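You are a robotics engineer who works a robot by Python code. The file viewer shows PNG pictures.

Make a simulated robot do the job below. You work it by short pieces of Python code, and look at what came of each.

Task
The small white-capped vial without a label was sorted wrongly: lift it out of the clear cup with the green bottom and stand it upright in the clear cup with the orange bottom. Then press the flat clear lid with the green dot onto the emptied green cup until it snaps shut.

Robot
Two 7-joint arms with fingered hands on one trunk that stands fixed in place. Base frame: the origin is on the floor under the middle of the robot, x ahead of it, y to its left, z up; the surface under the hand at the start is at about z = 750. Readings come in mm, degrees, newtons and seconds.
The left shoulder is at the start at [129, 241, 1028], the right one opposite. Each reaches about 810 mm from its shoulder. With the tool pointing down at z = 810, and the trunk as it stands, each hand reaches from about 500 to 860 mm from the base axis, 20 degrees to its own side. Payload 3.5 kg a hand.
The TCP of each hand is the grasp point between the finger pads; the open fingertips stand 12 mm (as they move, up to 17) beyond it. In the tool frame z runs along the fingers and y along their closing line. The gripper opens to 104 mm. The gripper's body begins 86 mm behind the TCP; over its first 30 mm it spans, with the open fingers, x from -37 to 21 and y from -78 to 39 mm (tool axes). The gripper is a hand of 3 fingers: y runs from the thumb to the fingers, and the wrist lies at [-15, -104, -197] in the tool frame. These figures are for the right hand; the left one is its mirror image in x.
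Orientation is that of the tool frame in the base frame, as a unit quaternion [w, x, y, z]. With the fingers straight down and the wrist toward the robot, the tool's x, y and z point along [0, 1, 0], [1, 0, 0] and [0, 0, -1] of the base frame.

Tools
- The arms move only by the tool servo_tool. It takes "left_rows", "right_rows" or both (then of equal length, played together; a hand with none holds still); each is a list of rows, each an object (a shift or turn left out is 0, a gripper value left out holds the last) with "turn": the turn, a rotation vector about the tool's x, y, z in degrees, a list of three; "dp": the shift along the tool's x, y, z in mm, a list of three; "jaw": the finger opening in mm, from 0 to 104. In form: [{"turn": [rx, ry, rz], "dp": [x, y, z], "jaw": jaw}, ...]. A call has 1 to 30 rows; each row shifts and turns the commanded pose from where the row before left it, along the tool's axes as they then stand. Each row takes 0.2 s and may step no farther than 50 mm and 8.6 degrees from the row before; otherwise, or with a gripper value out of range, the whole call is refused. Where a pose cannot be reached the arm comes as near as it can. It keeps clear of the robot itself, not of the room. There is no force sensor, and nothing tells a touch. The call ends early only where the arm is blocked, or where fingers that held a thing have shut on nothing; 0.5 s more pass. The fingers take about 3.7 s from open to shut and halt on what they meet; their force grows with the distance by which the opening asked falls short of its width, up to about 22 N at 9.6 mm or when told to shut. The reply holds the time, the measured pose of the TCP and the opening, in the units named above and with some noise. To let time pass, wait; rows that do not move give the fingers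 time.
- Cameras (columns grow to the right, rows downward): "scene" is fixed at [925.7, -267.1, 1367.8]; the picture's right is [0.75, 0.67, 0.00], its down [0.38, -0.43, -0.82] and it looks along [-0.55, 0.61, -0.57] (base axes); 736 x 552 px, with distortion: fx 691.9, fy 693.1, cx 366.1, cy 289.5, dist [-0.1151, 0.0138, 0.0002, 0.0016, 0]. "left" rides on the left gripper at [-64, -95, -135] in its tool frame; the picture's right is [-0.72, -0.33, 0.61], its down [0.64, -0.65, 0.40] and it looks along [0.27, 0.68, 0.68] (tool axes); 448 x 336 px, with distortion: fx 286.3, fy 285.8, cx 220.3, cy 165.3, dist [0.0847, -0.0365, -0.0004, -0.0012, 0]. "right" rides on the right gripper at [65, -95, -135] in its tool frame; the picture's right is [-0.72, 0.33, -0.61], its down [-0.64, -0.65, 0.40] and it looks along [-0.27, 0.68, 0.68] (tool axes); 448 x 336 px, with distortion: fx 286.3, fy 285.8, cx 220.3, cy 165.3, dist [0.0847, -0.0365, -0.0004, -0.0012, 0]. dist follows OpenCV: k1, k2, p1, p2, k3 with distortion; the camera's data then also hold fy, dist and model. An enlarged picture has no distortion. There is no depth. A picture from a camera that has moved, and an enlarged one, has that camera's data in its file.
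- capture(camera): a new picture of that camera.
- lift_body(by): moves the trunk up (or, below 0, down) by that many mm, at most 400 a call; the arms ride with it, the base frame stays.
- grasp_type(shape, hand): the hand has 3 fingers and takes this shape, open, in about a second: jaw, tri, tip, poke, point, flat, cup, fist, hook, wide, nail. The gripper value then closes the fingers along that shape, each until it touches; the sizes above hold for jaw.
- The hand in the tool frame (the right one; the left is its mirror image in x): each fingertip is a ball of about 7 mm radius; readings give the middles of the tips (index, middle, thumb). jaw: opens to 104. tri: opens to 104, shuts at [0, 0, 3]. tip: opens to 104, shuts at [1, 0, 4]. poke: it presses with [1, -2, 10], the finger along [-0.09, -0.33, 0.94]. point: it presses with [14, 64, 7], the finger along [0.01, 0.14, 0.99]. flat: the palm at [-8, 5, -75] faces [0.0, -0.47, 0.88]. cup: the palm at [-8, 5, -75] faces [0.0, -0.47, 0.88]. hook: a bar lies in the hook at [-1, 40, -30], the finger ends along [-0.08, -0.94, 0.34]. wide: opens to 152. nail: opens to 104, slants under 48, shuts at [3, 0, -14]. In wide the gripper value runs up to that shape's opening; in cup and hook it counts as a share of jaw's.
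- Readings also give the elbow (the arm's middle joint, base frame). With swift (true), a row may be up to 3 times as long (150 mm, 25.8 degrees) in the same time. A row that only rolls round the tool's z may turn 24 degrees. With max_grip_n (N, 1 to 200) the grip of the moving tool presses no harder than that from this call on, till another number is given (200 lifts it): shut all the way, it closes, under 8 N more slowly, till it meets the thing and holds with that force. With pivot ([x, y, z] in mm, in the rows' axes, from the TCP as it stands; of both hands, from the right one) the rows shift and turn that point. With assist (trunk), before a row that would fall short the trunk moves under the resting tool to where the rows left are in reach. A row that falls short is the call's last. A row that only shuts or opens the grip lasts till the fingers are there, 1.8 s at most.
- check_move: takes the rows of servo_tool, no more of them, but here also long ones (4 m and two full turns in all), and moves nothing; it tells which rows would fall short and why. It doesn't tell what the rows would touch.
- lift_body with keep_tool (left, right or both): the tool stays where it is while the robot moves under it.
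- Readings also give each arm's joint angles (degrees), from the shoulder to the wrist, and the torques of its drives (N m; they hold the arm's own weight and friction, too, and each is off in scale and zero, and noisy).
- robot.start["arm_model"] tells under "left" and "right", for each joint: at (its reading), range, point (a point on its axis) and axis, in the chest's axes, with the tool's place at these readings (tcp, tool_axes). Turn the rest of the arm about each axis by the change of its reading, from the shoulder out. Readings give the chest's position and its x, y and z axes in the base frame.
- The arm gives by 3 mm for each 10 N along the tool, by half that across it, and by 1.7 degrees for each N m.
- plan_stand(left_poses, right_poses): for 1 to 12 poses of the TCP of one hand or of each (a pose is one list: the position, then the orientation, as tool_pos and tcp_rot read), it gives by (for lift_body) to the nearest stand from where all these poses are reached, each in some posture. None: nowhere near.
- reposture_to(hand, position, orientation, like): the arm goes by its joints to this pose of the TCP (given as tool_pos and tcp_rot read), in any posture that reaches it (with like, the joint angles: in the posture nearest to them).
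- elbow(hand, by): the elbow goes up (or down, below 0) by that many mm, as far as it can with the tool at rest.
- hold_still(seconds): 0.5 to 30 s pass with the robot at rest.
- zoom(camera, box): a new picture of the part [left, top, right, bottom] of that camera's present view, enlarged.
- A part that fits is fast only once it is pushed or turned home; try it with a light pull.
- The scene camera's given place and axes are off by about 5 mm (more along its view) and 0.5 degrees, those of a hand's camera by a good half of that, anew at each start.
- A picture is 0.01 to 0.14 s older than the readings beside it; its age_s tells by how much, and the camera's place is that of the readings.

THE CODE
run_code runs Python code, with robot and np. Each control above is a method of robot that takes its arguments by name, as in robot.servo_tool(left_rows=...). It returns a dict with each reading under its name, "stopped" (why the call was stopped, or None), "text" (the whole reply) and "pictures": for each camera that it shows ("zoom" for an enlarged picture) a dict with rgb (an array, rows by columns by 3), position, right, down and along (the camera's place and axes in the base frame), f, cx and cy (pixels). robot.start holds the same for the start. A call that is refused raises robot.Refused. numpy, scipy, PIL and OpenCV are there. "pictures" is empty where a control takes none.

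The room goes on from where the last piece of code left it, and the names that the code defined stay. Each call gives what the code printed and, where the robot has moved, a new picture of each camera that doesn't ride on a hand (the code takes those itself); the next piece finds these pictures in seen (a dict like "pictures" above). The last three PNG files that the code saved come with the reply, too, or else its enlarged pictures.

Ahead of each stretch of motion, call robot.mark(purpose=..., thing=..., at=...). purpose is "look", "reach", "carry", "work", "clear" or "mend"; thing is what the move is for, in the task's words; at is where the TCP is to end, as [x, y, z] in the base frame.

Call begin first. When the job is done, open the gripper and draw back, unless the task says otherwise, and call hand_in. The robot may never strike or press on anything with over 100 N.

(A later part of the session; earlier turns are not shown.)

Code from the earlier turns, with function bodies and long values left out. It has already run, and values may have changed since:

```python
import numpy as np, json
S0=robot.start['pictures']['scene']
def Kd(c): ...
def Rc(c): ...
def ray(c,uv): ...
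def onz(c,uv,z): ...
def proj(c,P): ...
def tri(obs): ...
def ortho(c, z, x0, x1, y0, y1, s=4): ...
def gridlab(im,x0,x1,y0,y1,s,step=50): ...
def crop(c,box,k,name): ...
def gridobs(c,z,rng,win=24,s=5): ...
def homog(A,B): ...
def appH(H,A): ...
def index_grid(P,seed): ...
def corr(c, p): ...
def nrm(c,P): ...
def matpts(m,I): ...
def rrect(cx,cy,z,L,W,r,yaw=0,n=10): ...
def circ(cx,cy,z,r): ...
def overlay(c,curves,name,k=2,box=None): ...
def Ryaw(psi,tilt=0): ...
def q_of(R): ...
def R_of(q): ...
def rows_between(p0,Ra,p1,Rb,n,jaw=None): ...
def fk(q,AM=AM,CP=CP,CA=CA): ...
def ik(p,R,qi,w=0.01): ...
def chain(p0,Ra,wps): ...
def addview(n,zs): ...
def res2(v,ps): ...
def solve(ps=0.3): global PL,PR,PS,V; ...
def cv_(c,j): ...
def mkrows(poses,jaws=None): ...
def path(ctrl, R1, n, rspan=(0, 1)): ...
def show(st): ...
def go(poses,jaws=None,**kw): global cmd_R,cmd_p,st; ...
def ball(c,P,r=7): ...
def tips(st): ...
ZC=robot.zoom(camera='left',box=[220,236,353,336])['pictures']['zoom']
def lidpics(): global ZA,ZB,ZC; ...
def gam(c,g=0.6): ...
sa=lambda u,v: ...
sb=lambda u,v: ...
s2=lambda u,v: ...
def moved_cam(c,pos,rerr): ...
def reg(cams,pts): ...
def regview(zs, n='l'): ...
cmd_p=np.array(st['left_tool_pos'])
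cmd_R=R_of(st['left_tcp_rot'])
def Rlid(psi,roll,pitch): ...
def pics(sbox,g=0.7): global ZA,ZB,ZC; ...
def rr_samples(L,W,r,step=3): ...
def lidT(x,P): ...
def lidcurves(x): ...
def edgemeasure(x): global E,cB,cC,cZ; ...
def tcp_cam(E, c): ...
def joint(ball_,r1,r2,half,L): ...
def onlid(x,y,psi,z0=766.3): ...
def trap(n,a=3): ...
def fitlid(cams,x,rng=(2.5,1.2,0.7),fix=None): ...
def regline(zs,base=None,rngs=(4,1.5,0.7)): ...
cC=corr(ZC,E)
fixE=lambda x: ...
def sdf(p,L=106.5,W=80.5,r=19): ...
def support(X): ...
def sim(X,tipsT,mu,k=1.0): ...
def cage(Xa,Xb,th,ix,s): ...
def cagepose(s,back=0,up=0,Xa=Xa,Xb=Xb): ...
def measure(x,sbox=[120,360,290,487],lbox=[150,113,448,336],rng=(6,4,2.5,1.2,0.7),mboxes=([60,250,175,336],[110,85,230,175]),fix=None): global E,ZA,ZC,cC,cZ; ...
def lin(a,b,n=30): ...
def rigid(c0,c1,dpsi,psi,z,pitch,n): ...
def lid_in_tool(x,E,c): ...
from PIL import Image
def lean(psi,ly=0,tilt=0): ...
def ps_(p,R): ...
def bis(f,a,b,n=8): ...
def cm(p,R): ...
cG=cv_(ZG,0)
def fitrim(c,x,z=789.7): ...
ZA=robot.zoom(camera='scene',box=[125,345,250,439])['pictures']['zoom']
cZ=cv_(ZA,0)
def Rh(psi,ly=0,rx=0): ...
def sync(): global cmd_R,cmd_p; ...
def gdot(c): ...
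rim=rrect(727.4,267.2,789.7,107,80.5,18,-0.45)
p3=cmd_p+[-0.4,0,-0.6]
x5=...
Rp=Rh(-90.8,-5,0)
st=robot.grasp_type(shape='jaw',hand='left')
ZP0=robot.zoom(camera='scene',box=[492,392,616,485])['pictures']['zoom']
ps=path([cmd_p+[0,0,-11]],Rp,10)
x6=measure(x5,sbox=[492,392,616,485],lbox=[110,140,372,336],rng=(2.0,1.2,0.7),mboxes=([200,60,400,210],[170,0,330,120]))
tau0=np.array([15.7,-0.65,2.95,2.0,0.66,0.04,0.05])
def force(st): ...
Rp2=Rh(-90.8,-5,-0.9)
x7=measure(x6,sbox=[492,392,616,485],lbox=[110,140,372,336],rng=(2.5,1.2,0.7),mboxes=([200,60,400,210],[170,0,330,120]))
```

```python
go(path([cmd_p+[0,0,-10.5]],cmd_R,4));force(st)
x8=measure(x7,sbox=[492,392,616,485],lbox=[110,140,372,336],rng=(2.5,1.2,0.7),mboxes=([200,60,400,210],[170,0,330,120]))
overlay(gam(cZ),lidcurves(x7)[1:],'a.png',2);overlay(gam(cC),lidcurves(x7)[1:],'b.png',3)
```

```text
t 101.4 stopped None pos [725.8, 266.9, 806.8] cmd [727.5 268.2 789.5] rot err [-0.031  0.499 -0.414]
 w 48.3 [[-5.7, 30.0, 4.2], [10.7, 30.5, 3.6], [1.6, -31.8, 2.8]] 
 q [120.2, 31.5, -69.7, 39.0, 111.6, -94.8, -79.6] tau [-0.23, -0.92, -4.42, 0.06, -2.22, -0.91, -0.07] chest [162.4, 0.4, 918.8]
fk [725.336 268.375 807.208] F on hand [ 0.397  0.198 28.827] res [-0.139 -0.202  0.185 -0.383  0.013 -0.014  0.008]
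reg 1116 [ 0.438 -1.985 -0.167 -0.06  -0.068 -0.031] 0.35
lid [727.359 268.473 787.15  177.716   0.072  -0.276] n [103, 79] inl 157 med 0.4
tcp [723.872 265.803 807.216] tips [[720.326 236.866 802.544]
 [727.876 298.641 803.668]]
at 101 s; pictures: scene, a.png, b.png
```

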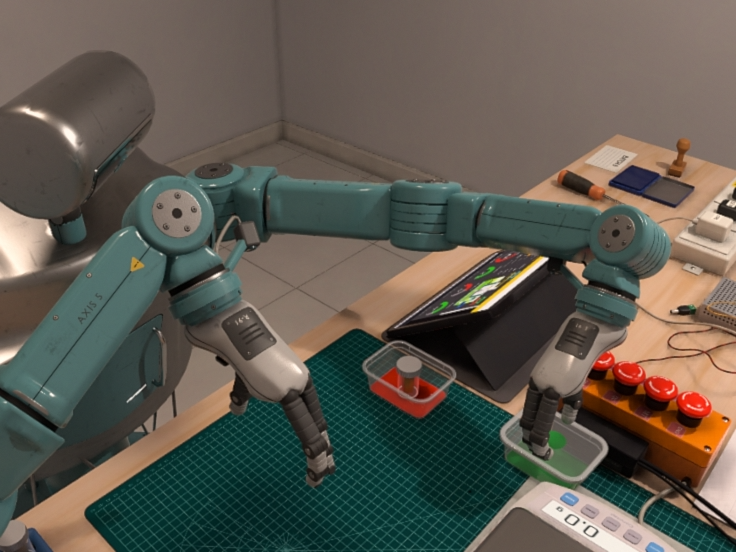

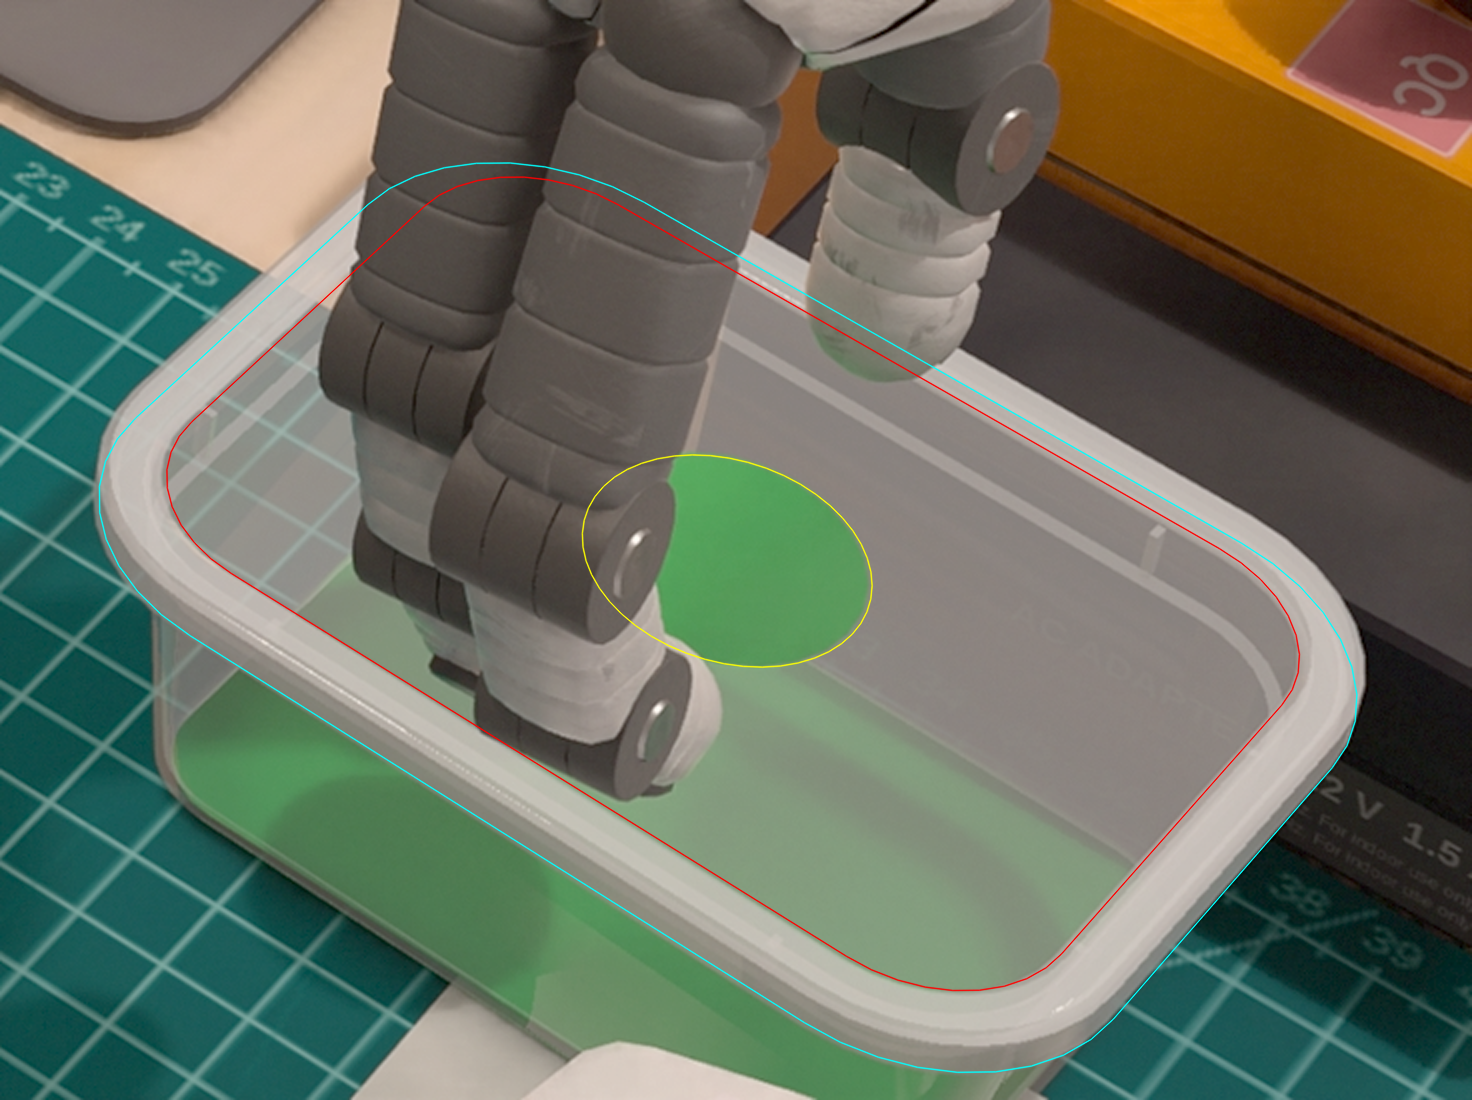

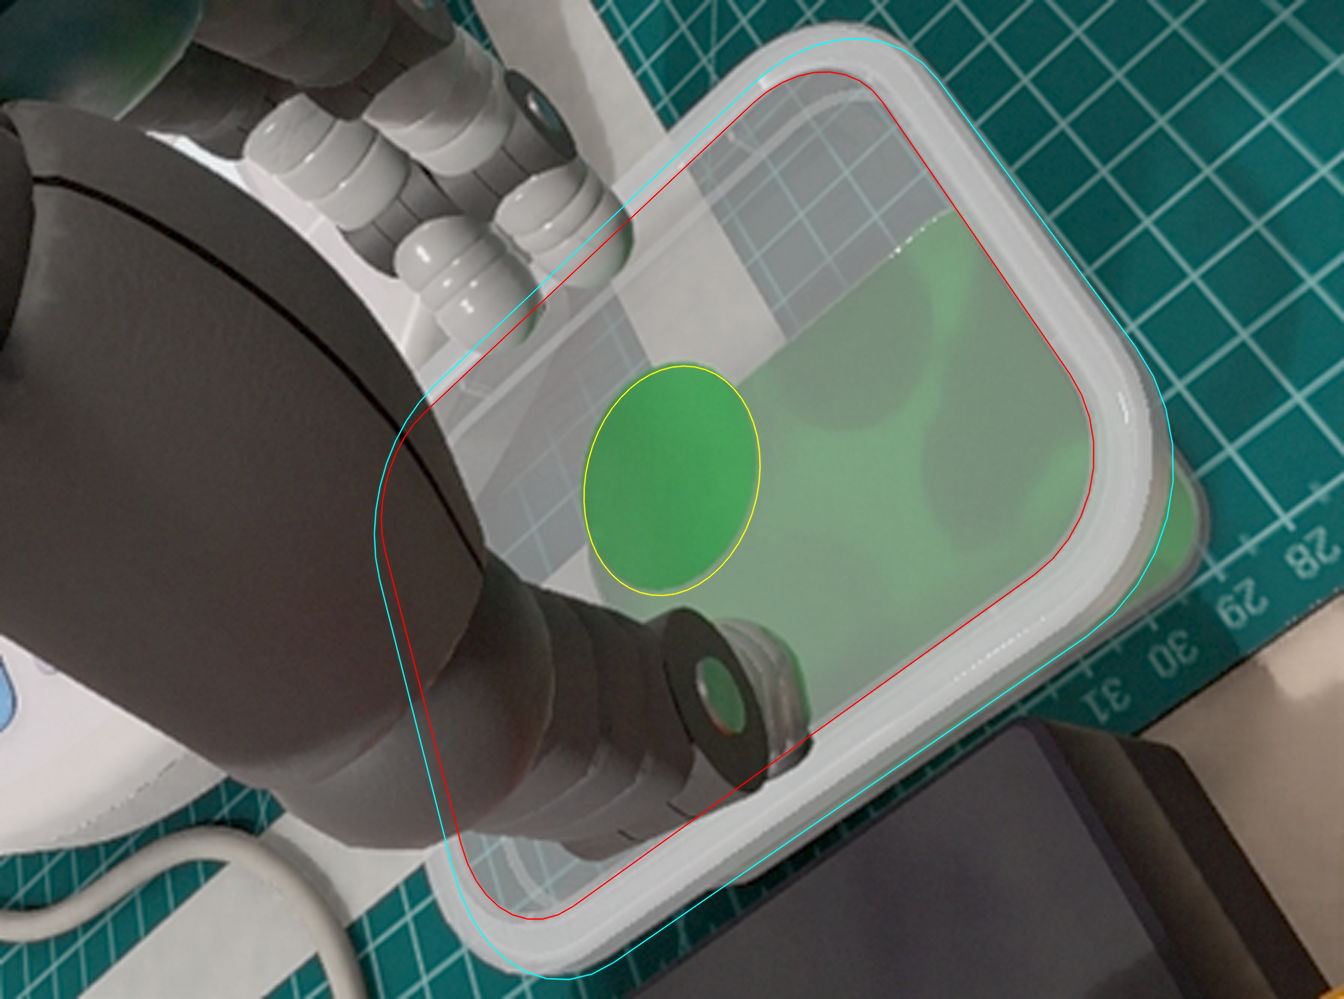

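```python
def plane(c,a,b,k):
    o,v=ray(c,(np.array(a)+.5)/k-.5);o,w=ray(c,(np.array(b)+.5)/k-.5);n=np.cross(v,w);n/=np.linalg.norm(n);return n,n@o
n1,d1=plane(cC,(1015,720),(625,998),3);n2,d2=plane(cG,(1000,563),(1245,692),2)
print('adapter edge',np.linalg.solve([n1,n2,[1,0,0]],[d1,d2,728]))
robot.mark(purpose='reach',thing='flat clear lid with the green dot',at=[726,268.5,798])
ps=path([[727.0,268.0,811]],Rh(-92,-5,0),5,rspan=(0.8,1))
go(ps+[ps[-1]],jaws=[None]*4+[54,97]);force(st)
x9=measure(x8,sbox=[492,392,616,485],lbox=[110,140,372,336],rng=(2.5,1.2,0.7),mboxes=([200,60,400,210],[170,0,330,120]))
overlay(gam(cZ),lidcurves(x8)[1:],'a.png',2);overlay(gam(cC),lidcurves(x8)[1:],'b.png',3)
```

```text
adapter edge [728.    312.098 782.006]
t 103.3 stopped None pos [725.3, 269.2, 811.4] cmd [727. 268. 811.] rot err [-0.202  0.162  0.055]
 w 96.1 [[-6.3, 55.8, 4.0], [11.2, 55.4, 3.9], [0.5, -56.4, 1.8]] 
 q [121.5, 29.8, -69.6, 35.8, 110.6, -97.4, -81.5] tau [15.52, -0.64, 3.08, 1.74, 0.67, 0.05, 0.09] chest [163.8, -0.8, 918.0]
fk [725.019 269.016 811.028] F on hand [-0.035 -0.024  0.049] res [-0.157 -0.002  0.143 -0.25   0.021  0.005  0.042]
reg 1198 [ 1.167 -1.992 -0.456 -0.085 -0.08  -0.028] 0.35
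lid [727.065 268.45  787.278 177.831   0.144  -0.155] n [103, 84] inl 166 med 0.41
tcp [722.707 268.56  811.507] tips [[717.378 213.648 806.871]
 [727.992 325.539 809.631]]
at 103 s; pictures: scene, a.png, b.png
```

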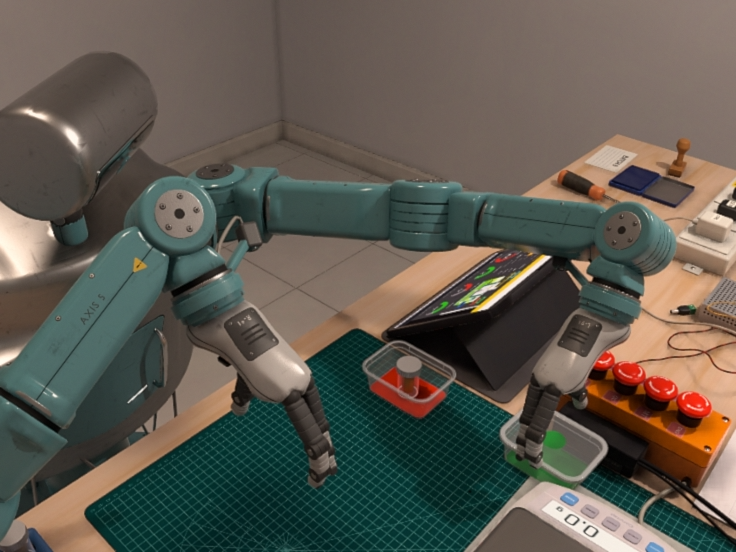

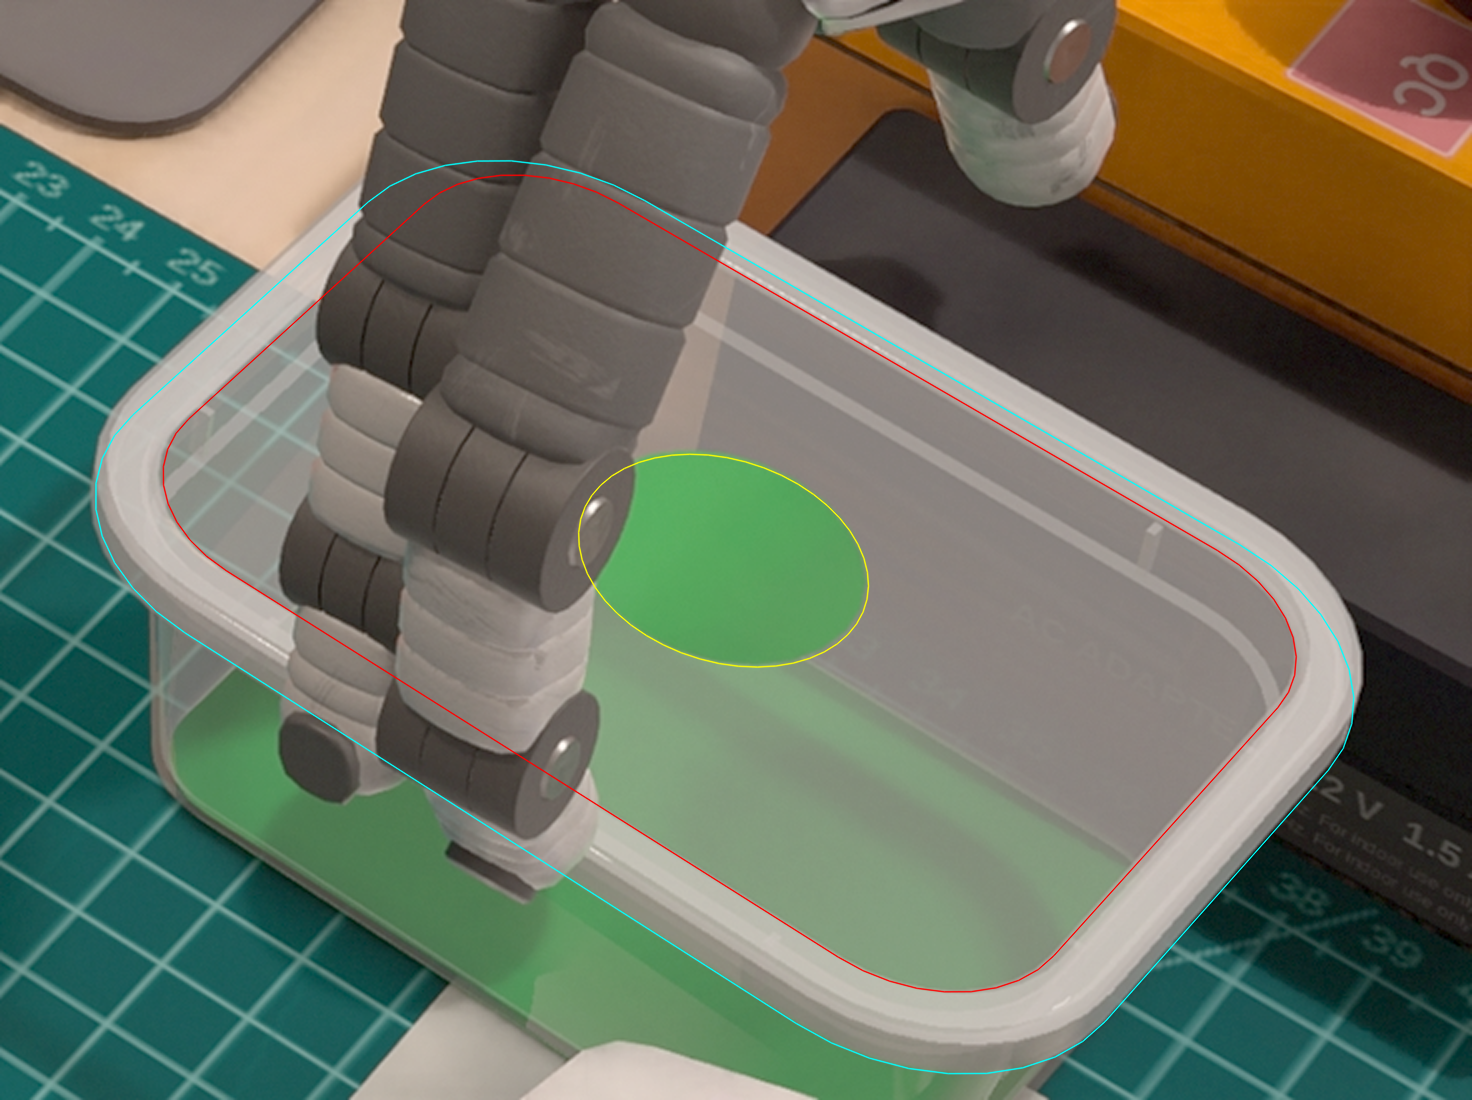

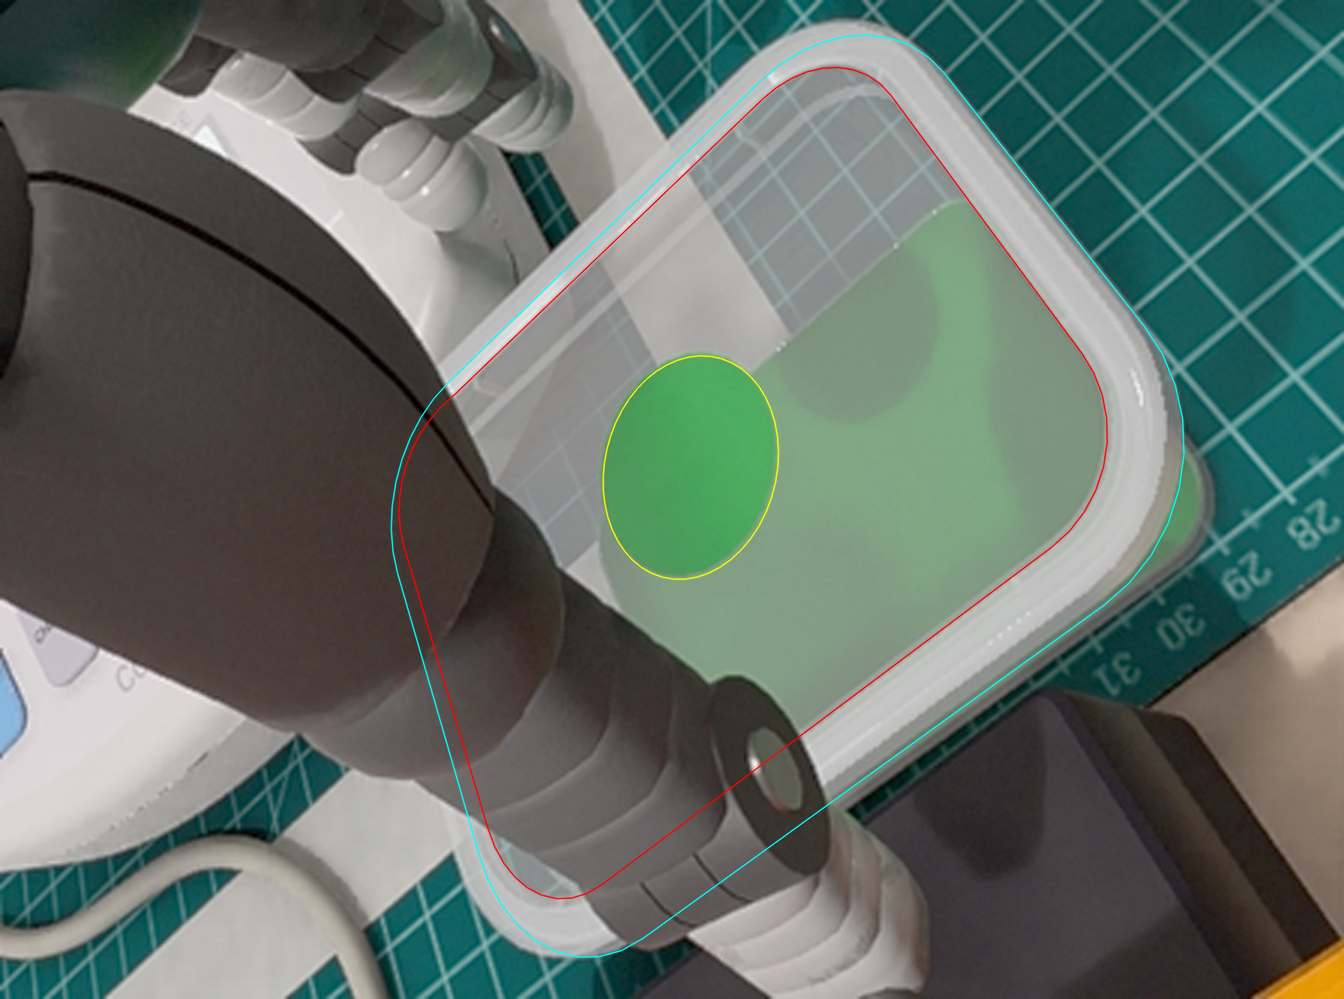

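```python
ZP1=ZA
Rq=Rh(-92,-5,-0.6)
ps=path([[727.2,267.6,794.8]],Rq,5)
go(ps+[ps[-1]],jaws=[None]*3+[93,89,77]);force(st);print(tips(st))
x10=measure(x9,sbox=[492,392,616,485],lbox=[110,140,372,336],rng=(2.5,1.2,0.7),mboxes=([200,60,400,210],[170,0,330,120]));ZP2=ZA;LP2=ZC
overlay(gam(cZ),lidcurves(x9)[2:],'a.png',2)
if not st['stopped'] and 78<st['left_width']<90:
    robot.mark(purpose='work',thing='flat clear lid with the green dot',at=[726,268.5,800])
    go(path([cmd_p+[0,0,6]],cmd_R,3));force(st)
    x11=measure(x10+[0,0,4.5,0,0,0],sbox=[492,392,616,485],lbox=[110,140,372,336],rng=(2.5,1.2,0.7),mboxes=([200,60,400,210],[170,0,330,120]))
    overlay(gam(cZ),lidcurves(x9)[2:],'b.png',2)
overlay(gam(cC),[],'c.png',3)
```

```text
t 105.4 stopped None pos [726.4, 269.7, 796.1] cmd [727.2 267.6 794.8] rot err [ 0.282 -0.086 -0.012]
 w 86.2 [[-5.5, 46.1, 4.6], [10.3, 47.9, 4.5], [-0.3, -49.0, 4.3]] 
 q [119.4, 30.8, -69.1, 37.7, 110.4, -95.9, -81.6] tau [14.15, -1.58, 2.62, 1.9, 0.79, 0.05, 0.06] chest [163.4, -0.8, 918.1]
fk [724.859 269.563 795.728] F on hand [0.046 1.726 2.562] res [-0.149 -0.004  0.106 -0.326  0.04  -0.001  0.003]
[[719.745 223.788 791.161]
 [735.407 221.455 792.624]
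 [728.143 318.658 791.666]]
reg 1071 [ 0.311 -1.564 -0.362  0.002 -0.003  0.093] 0.36
lid [727.593 269.905 788.715 176.604   1.025   1.371] n [50, 29] inl 64 med 0.27
tcp [724.958 269.102 796.625] tips [[719.745 223.788 791.161]
 [728.143 318.658 791.666]]
t 106.5 stopped None pos [724.7, 268.3, 800.3] cmd [727.2 267.6 800.8] rot err [-0.179  0.036  0.083]
 w 84.9 [[-5.5, 46.1, 4.6], [11.4, 47.6, 4.3], [-0.1, -47.9, 3.7]] 
 q [119.8, 30.4, -68.8, 37.0, 110.6, -96.4, -81.6] tau [16.17, -0.71, 3.28, 1.67, 0.61, -0.05, 0.05] chest [163.8, -0.8, 918.0]
fk [725.084 267.633 799.964] F on hand [ 0.249 -0.607 -0.925] res [-0.004 -0.393  0.189 -0.267 -0.035 -0.027 -0.009]
reg 1105 [ 2.29  -0.889  1.474 -0.049 -0.091  0.02 ] 0.37
lid [727.424 270.098 792.602 176.72    1.671   0.006] n [98, 86] inl 159 med 0.42
tcp [722.753 267.478 797.958] tips [[717.946 222.366 795.713]
 [726.672 316.119 796.108]]
at 106 s; pictures: scene, a.png, b.png, c.png
```

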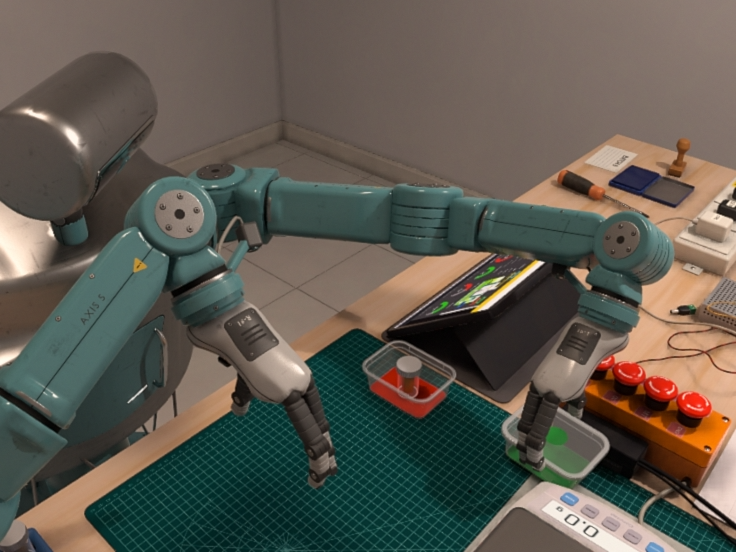

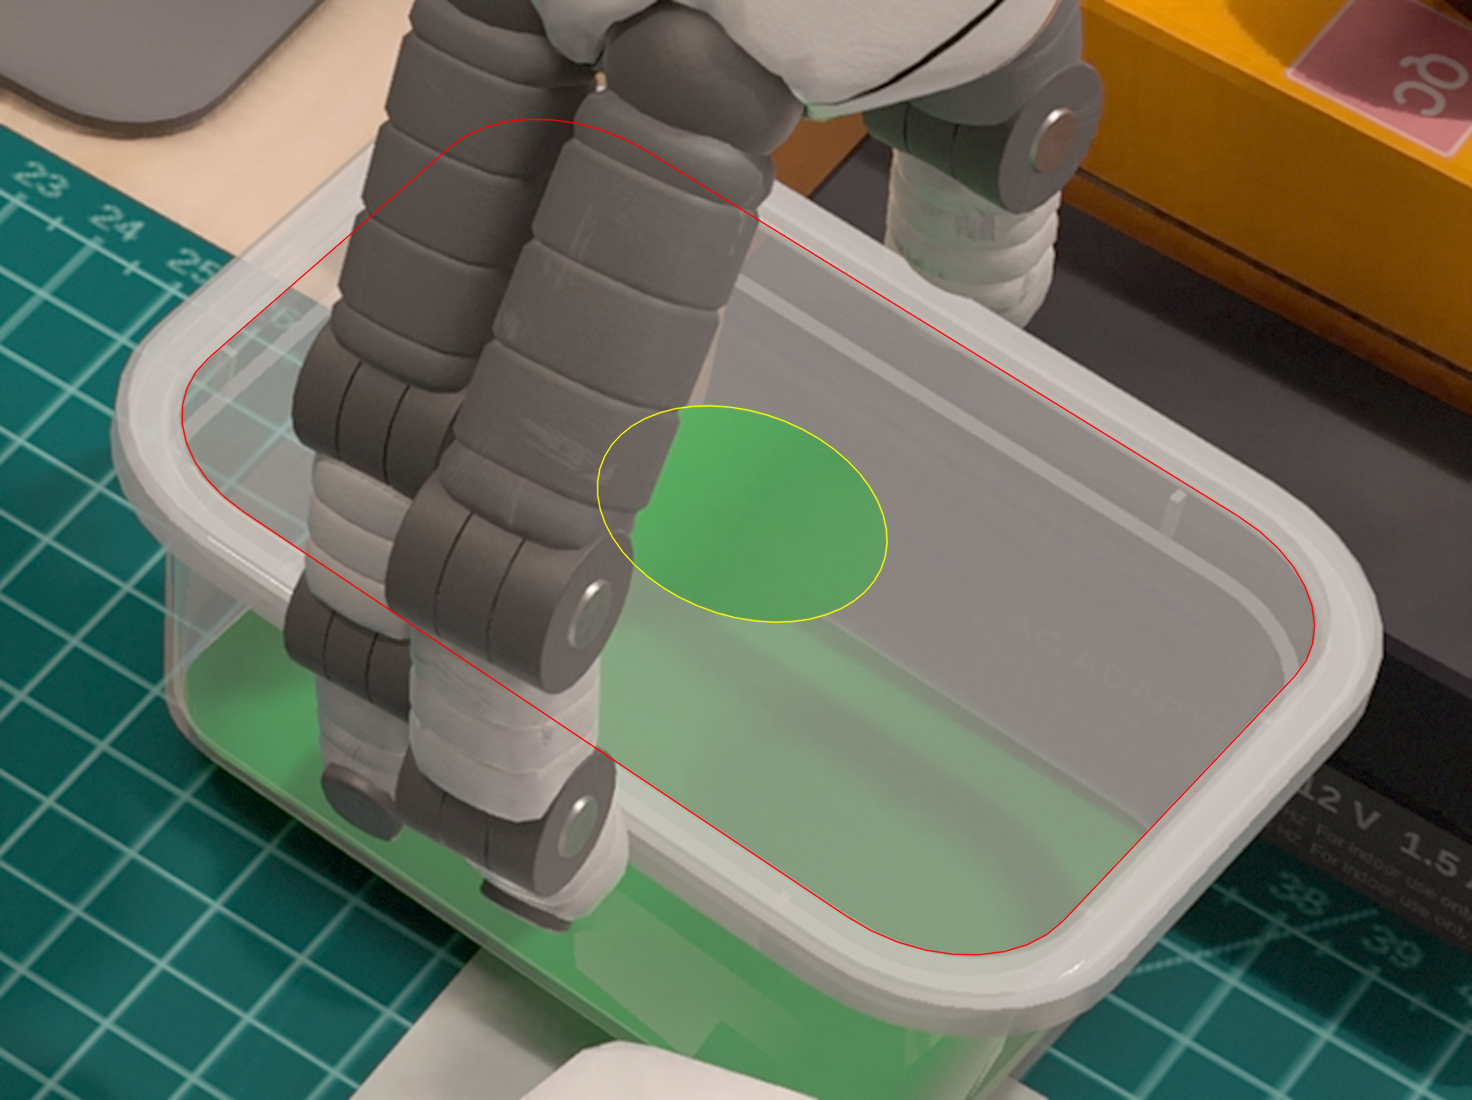

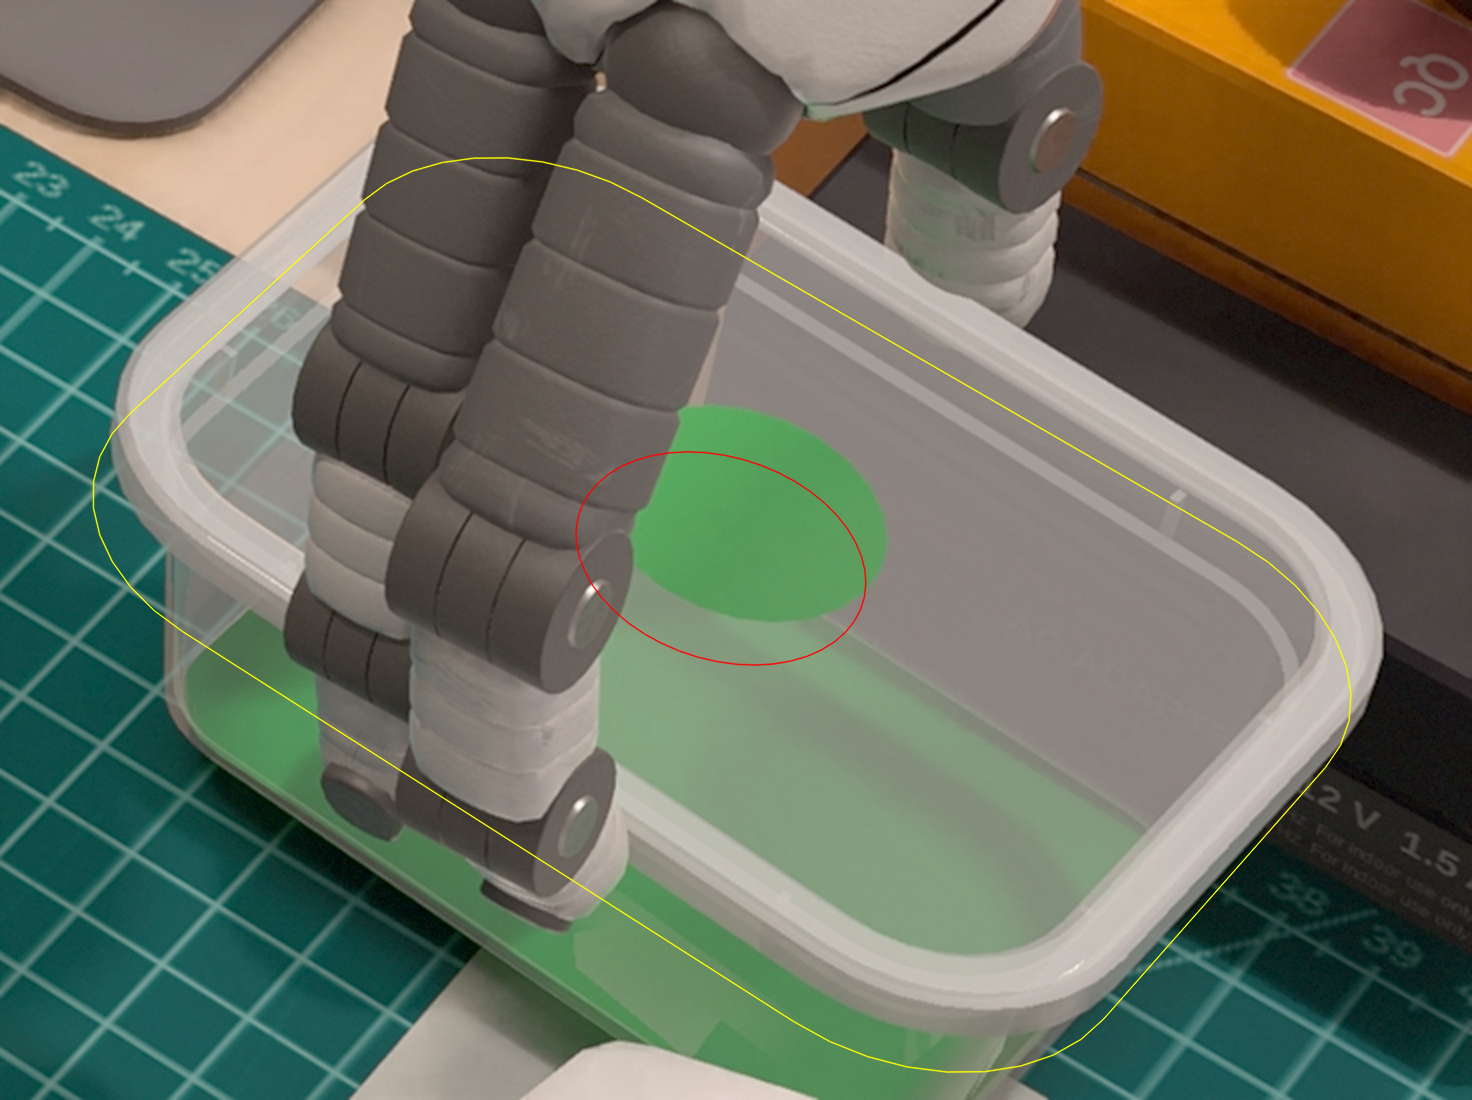

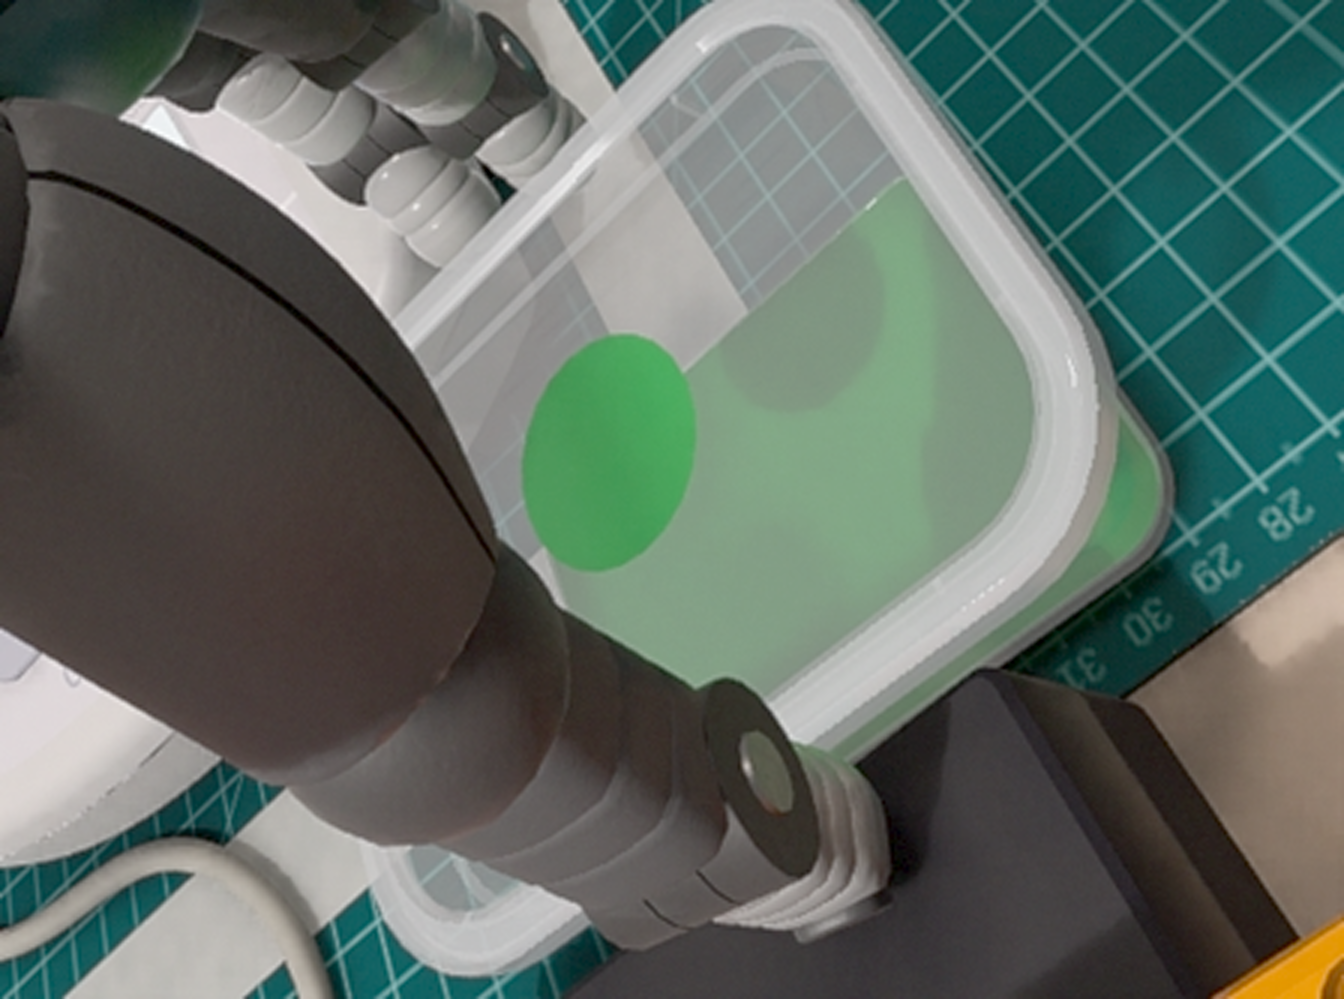

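```python
robot.mark(purpose='carry',thing='clear cup with the green bottom',at=[725,268.3,796])
go(path([cmd_p+[0,0,-4.6]],cmd_R,3));force(st)
robot.mark(purpose='clear',thing='flat clear lid with the green dot',at=[640,225,930])
go([(cmd_p.copy(),cmd_R)]*2,jaws=[89,99]);force(st)
x12=measure(np.array([727.2,270,787.3,176.7,0,0]),sbox=[492,392,616,485],lbox=[110,140,372,336],rng=(2.5,1.2,0.7),mboxes=([200,60,400,210],[170,0,330,120]))
if st['left_width']>92 and abs(x12[2]-787.2)<0.7:
    ps=path([cmd_p+[-4,0,75],[640,225,930]],Rh(-80,0,0),9,rspan=(0.25,1))
    go(ps,jaws=[104]+[None]*8)
ZF=robot.zoom(camera='scene',box=[492,392,616,485])['pictures']['zoom'];overlay(gam(cv_(ZF,0)),[],'a.png',2)
ZO=robot.zoom(camera='scene',box=[345,330,475,428])['pictures']['zoom'];overlay(gam(cv_(ZO,0)),[],'b.png',2)
S9=robot.capture(camera='scene')['pictures']['scene']
Image.fromarray(np.hstack([S0['rgb'],S9['rgb']])).save('c.png')
```

```text
t 107.2 stopped None pos [725.5, 268.3, 796.4] cmd [727.2 267.6 796.2] rot err [-0.064  0.034  0.088]
 w 84.9 [[-5.5, 46.1, 4.6], [11.4, 47.6, 4.3], [-0.1, -47.9, 3.7]] 
 q [119.3, 30.6, -68.7, 37.5, 110.5, -96.0, -81.6] tau [14.52, -0.09, 3.17, 1.91, 0.47, 0.09, 0.08] chest [163.7, -0.8, 918.1]
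fk [725.179 267.401 796.346] F on hand [-0.337 -0.313  1.139] res [-0.601  0.399  0.526  0.067  0.005  0.016  0.054]
t 108.7 stopped None pos [725.9, 268.5, 795.6] cmd [727.2 267.6 796.2] rot err [-0.064  0.034  0.088]
 w 96.5 [[-6.0, 56.3, 3.1], [11.2, 56.0, 4.8], [0.7, -58.6, 2.4]] 
 q [119.2, 30.7, -68.6, 37.6, 110.5, -95.9, -81.6] tau [15.8, -0.43, 3.33, 1.79, 0.7, 0.04, 0.07] chest [163.8, -0.8, 918.0]
fk [725.377 267.678 795.815] F on hand [ 0.025 -0.264 -0.684] res [-0.27   0.077  0.24  -0.196  0.021  0.002  0.018]
reg 1071 [ 0.086 -1.249  0.891  0.018  0.057  0.033] 0.36
lid [727.177 269.518 787.473 176.315   0.143  -0.125] n [102, 98] inl 167 med 0.34
tcp [725.377 267.109 795.498] tips [[718.15  212.417 792.457]
 [728.94  327.006 792.779]]
t 111.0 stopped None pos [639.4, 226.7, 929.6] cmd [640. 225. 930.] rot err [-0.114 -0.01  -0.212]
 w 96.2 [[-5.8, 54.7, 4.7], [11.0, 59.1, 4.1], [-0.1, -58.6, 0.8]] 
 q [129.5, 41.2, -65.8, 68.9, 115.4, -97.0, -40.6] tau [14.19, -1.37, 4.72, 0.37, 0.57, 0.22, 0.07] chest [164.2, 1.5, 918.5]
at 113 s; pictures: scene, a.png, b.png, c.png
```

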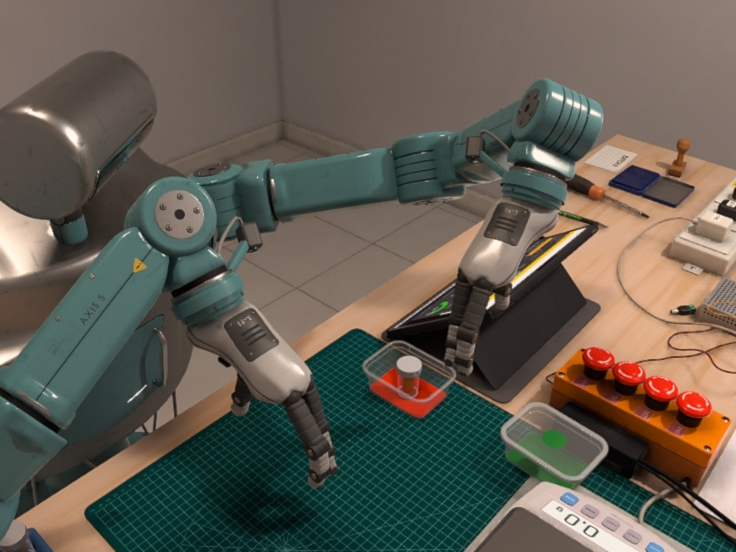

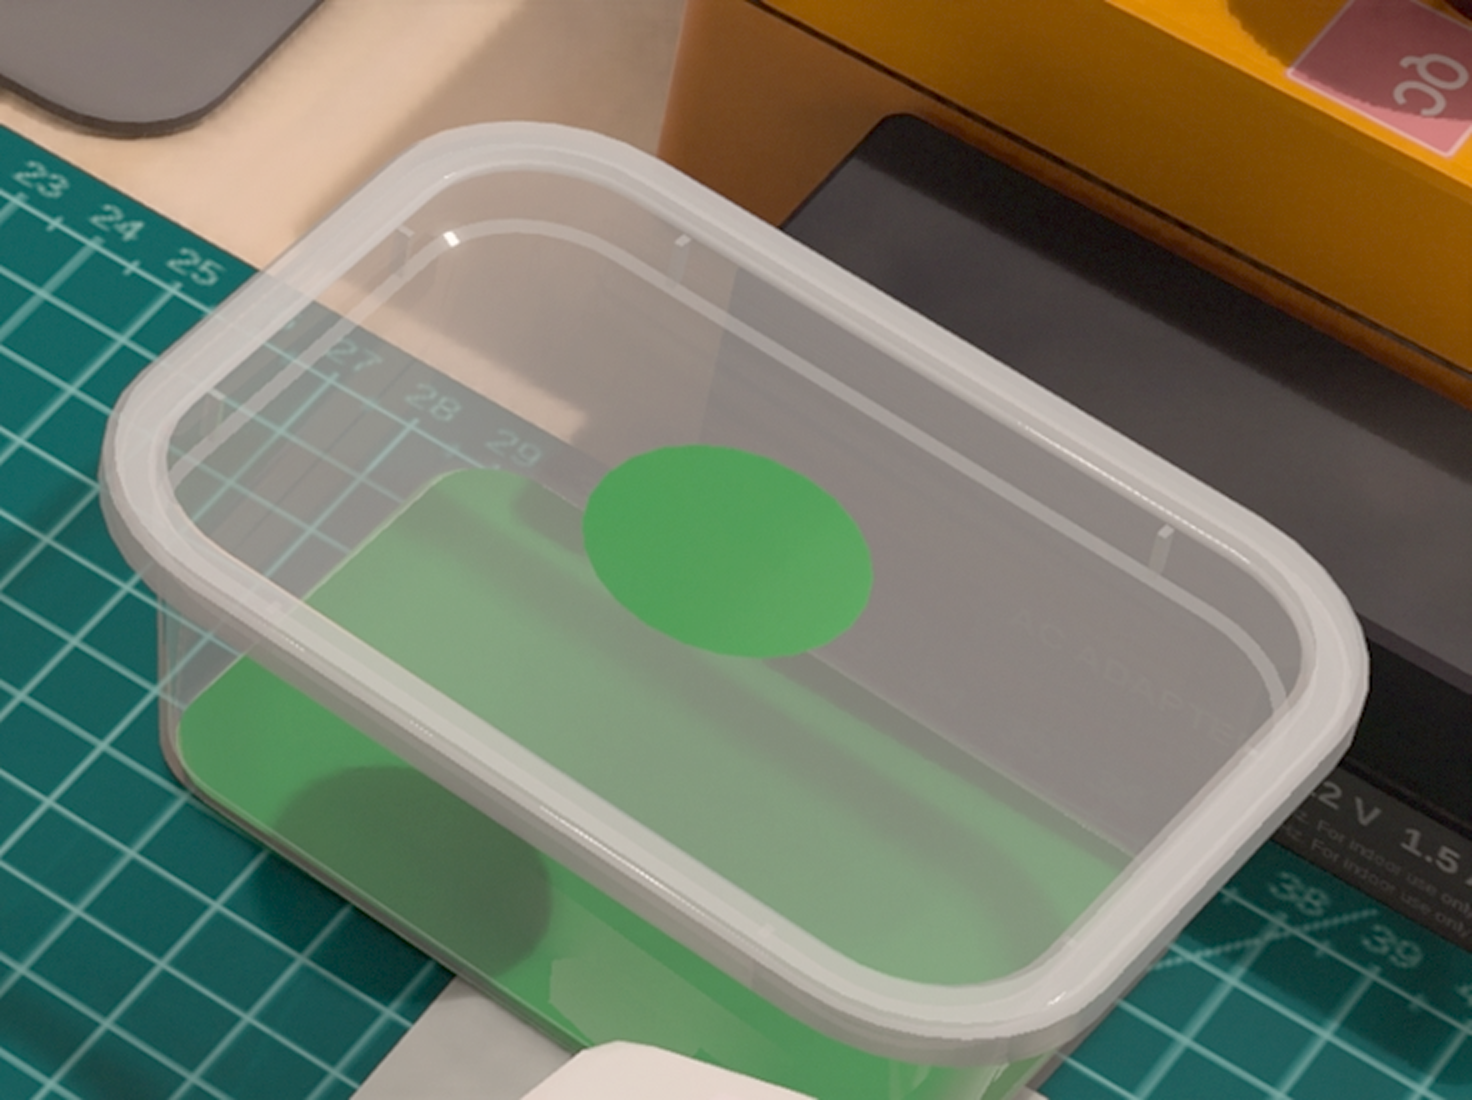

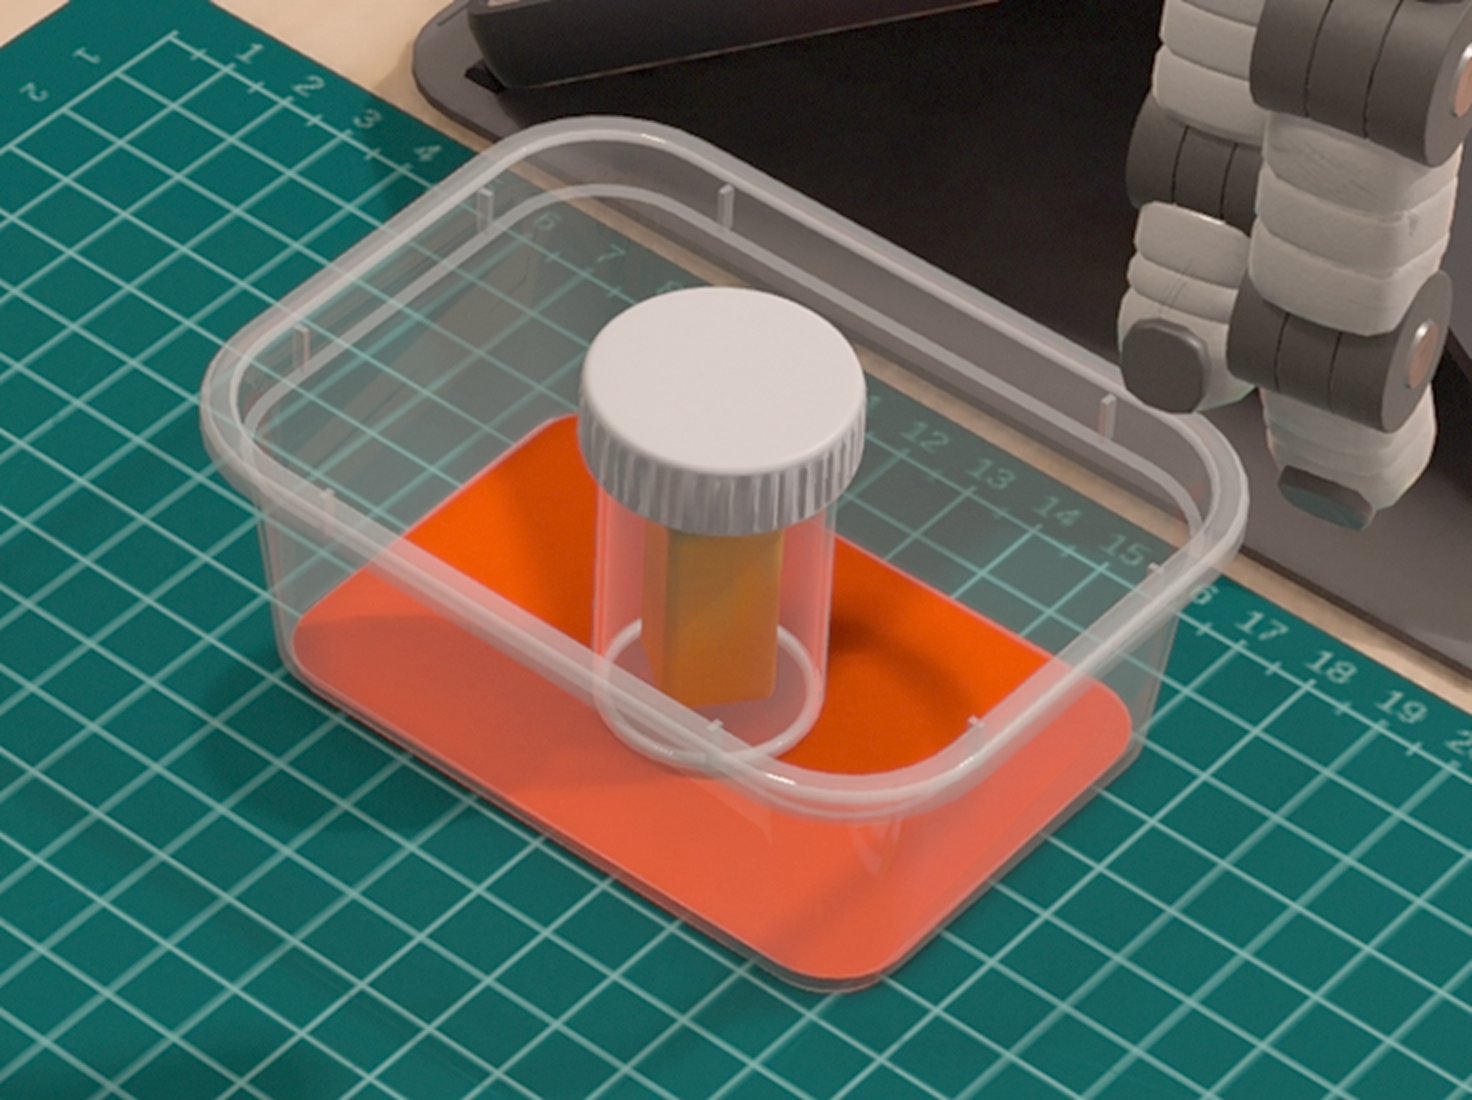

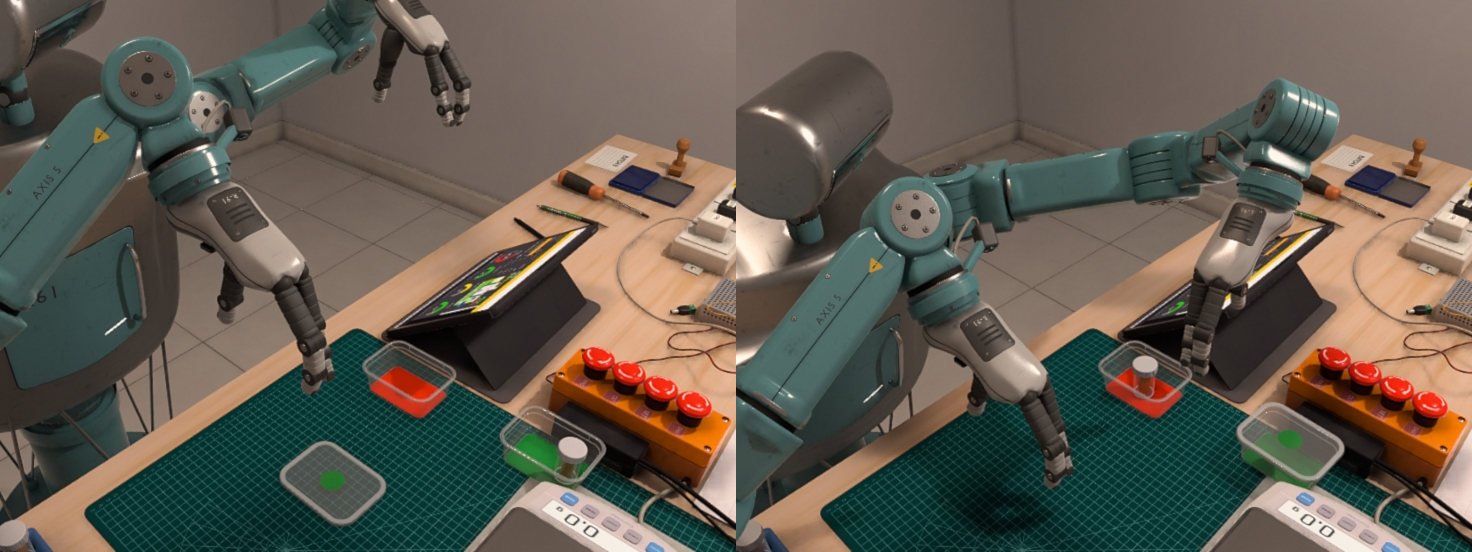

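Request:
hand_in()

```text
Handed in.
```

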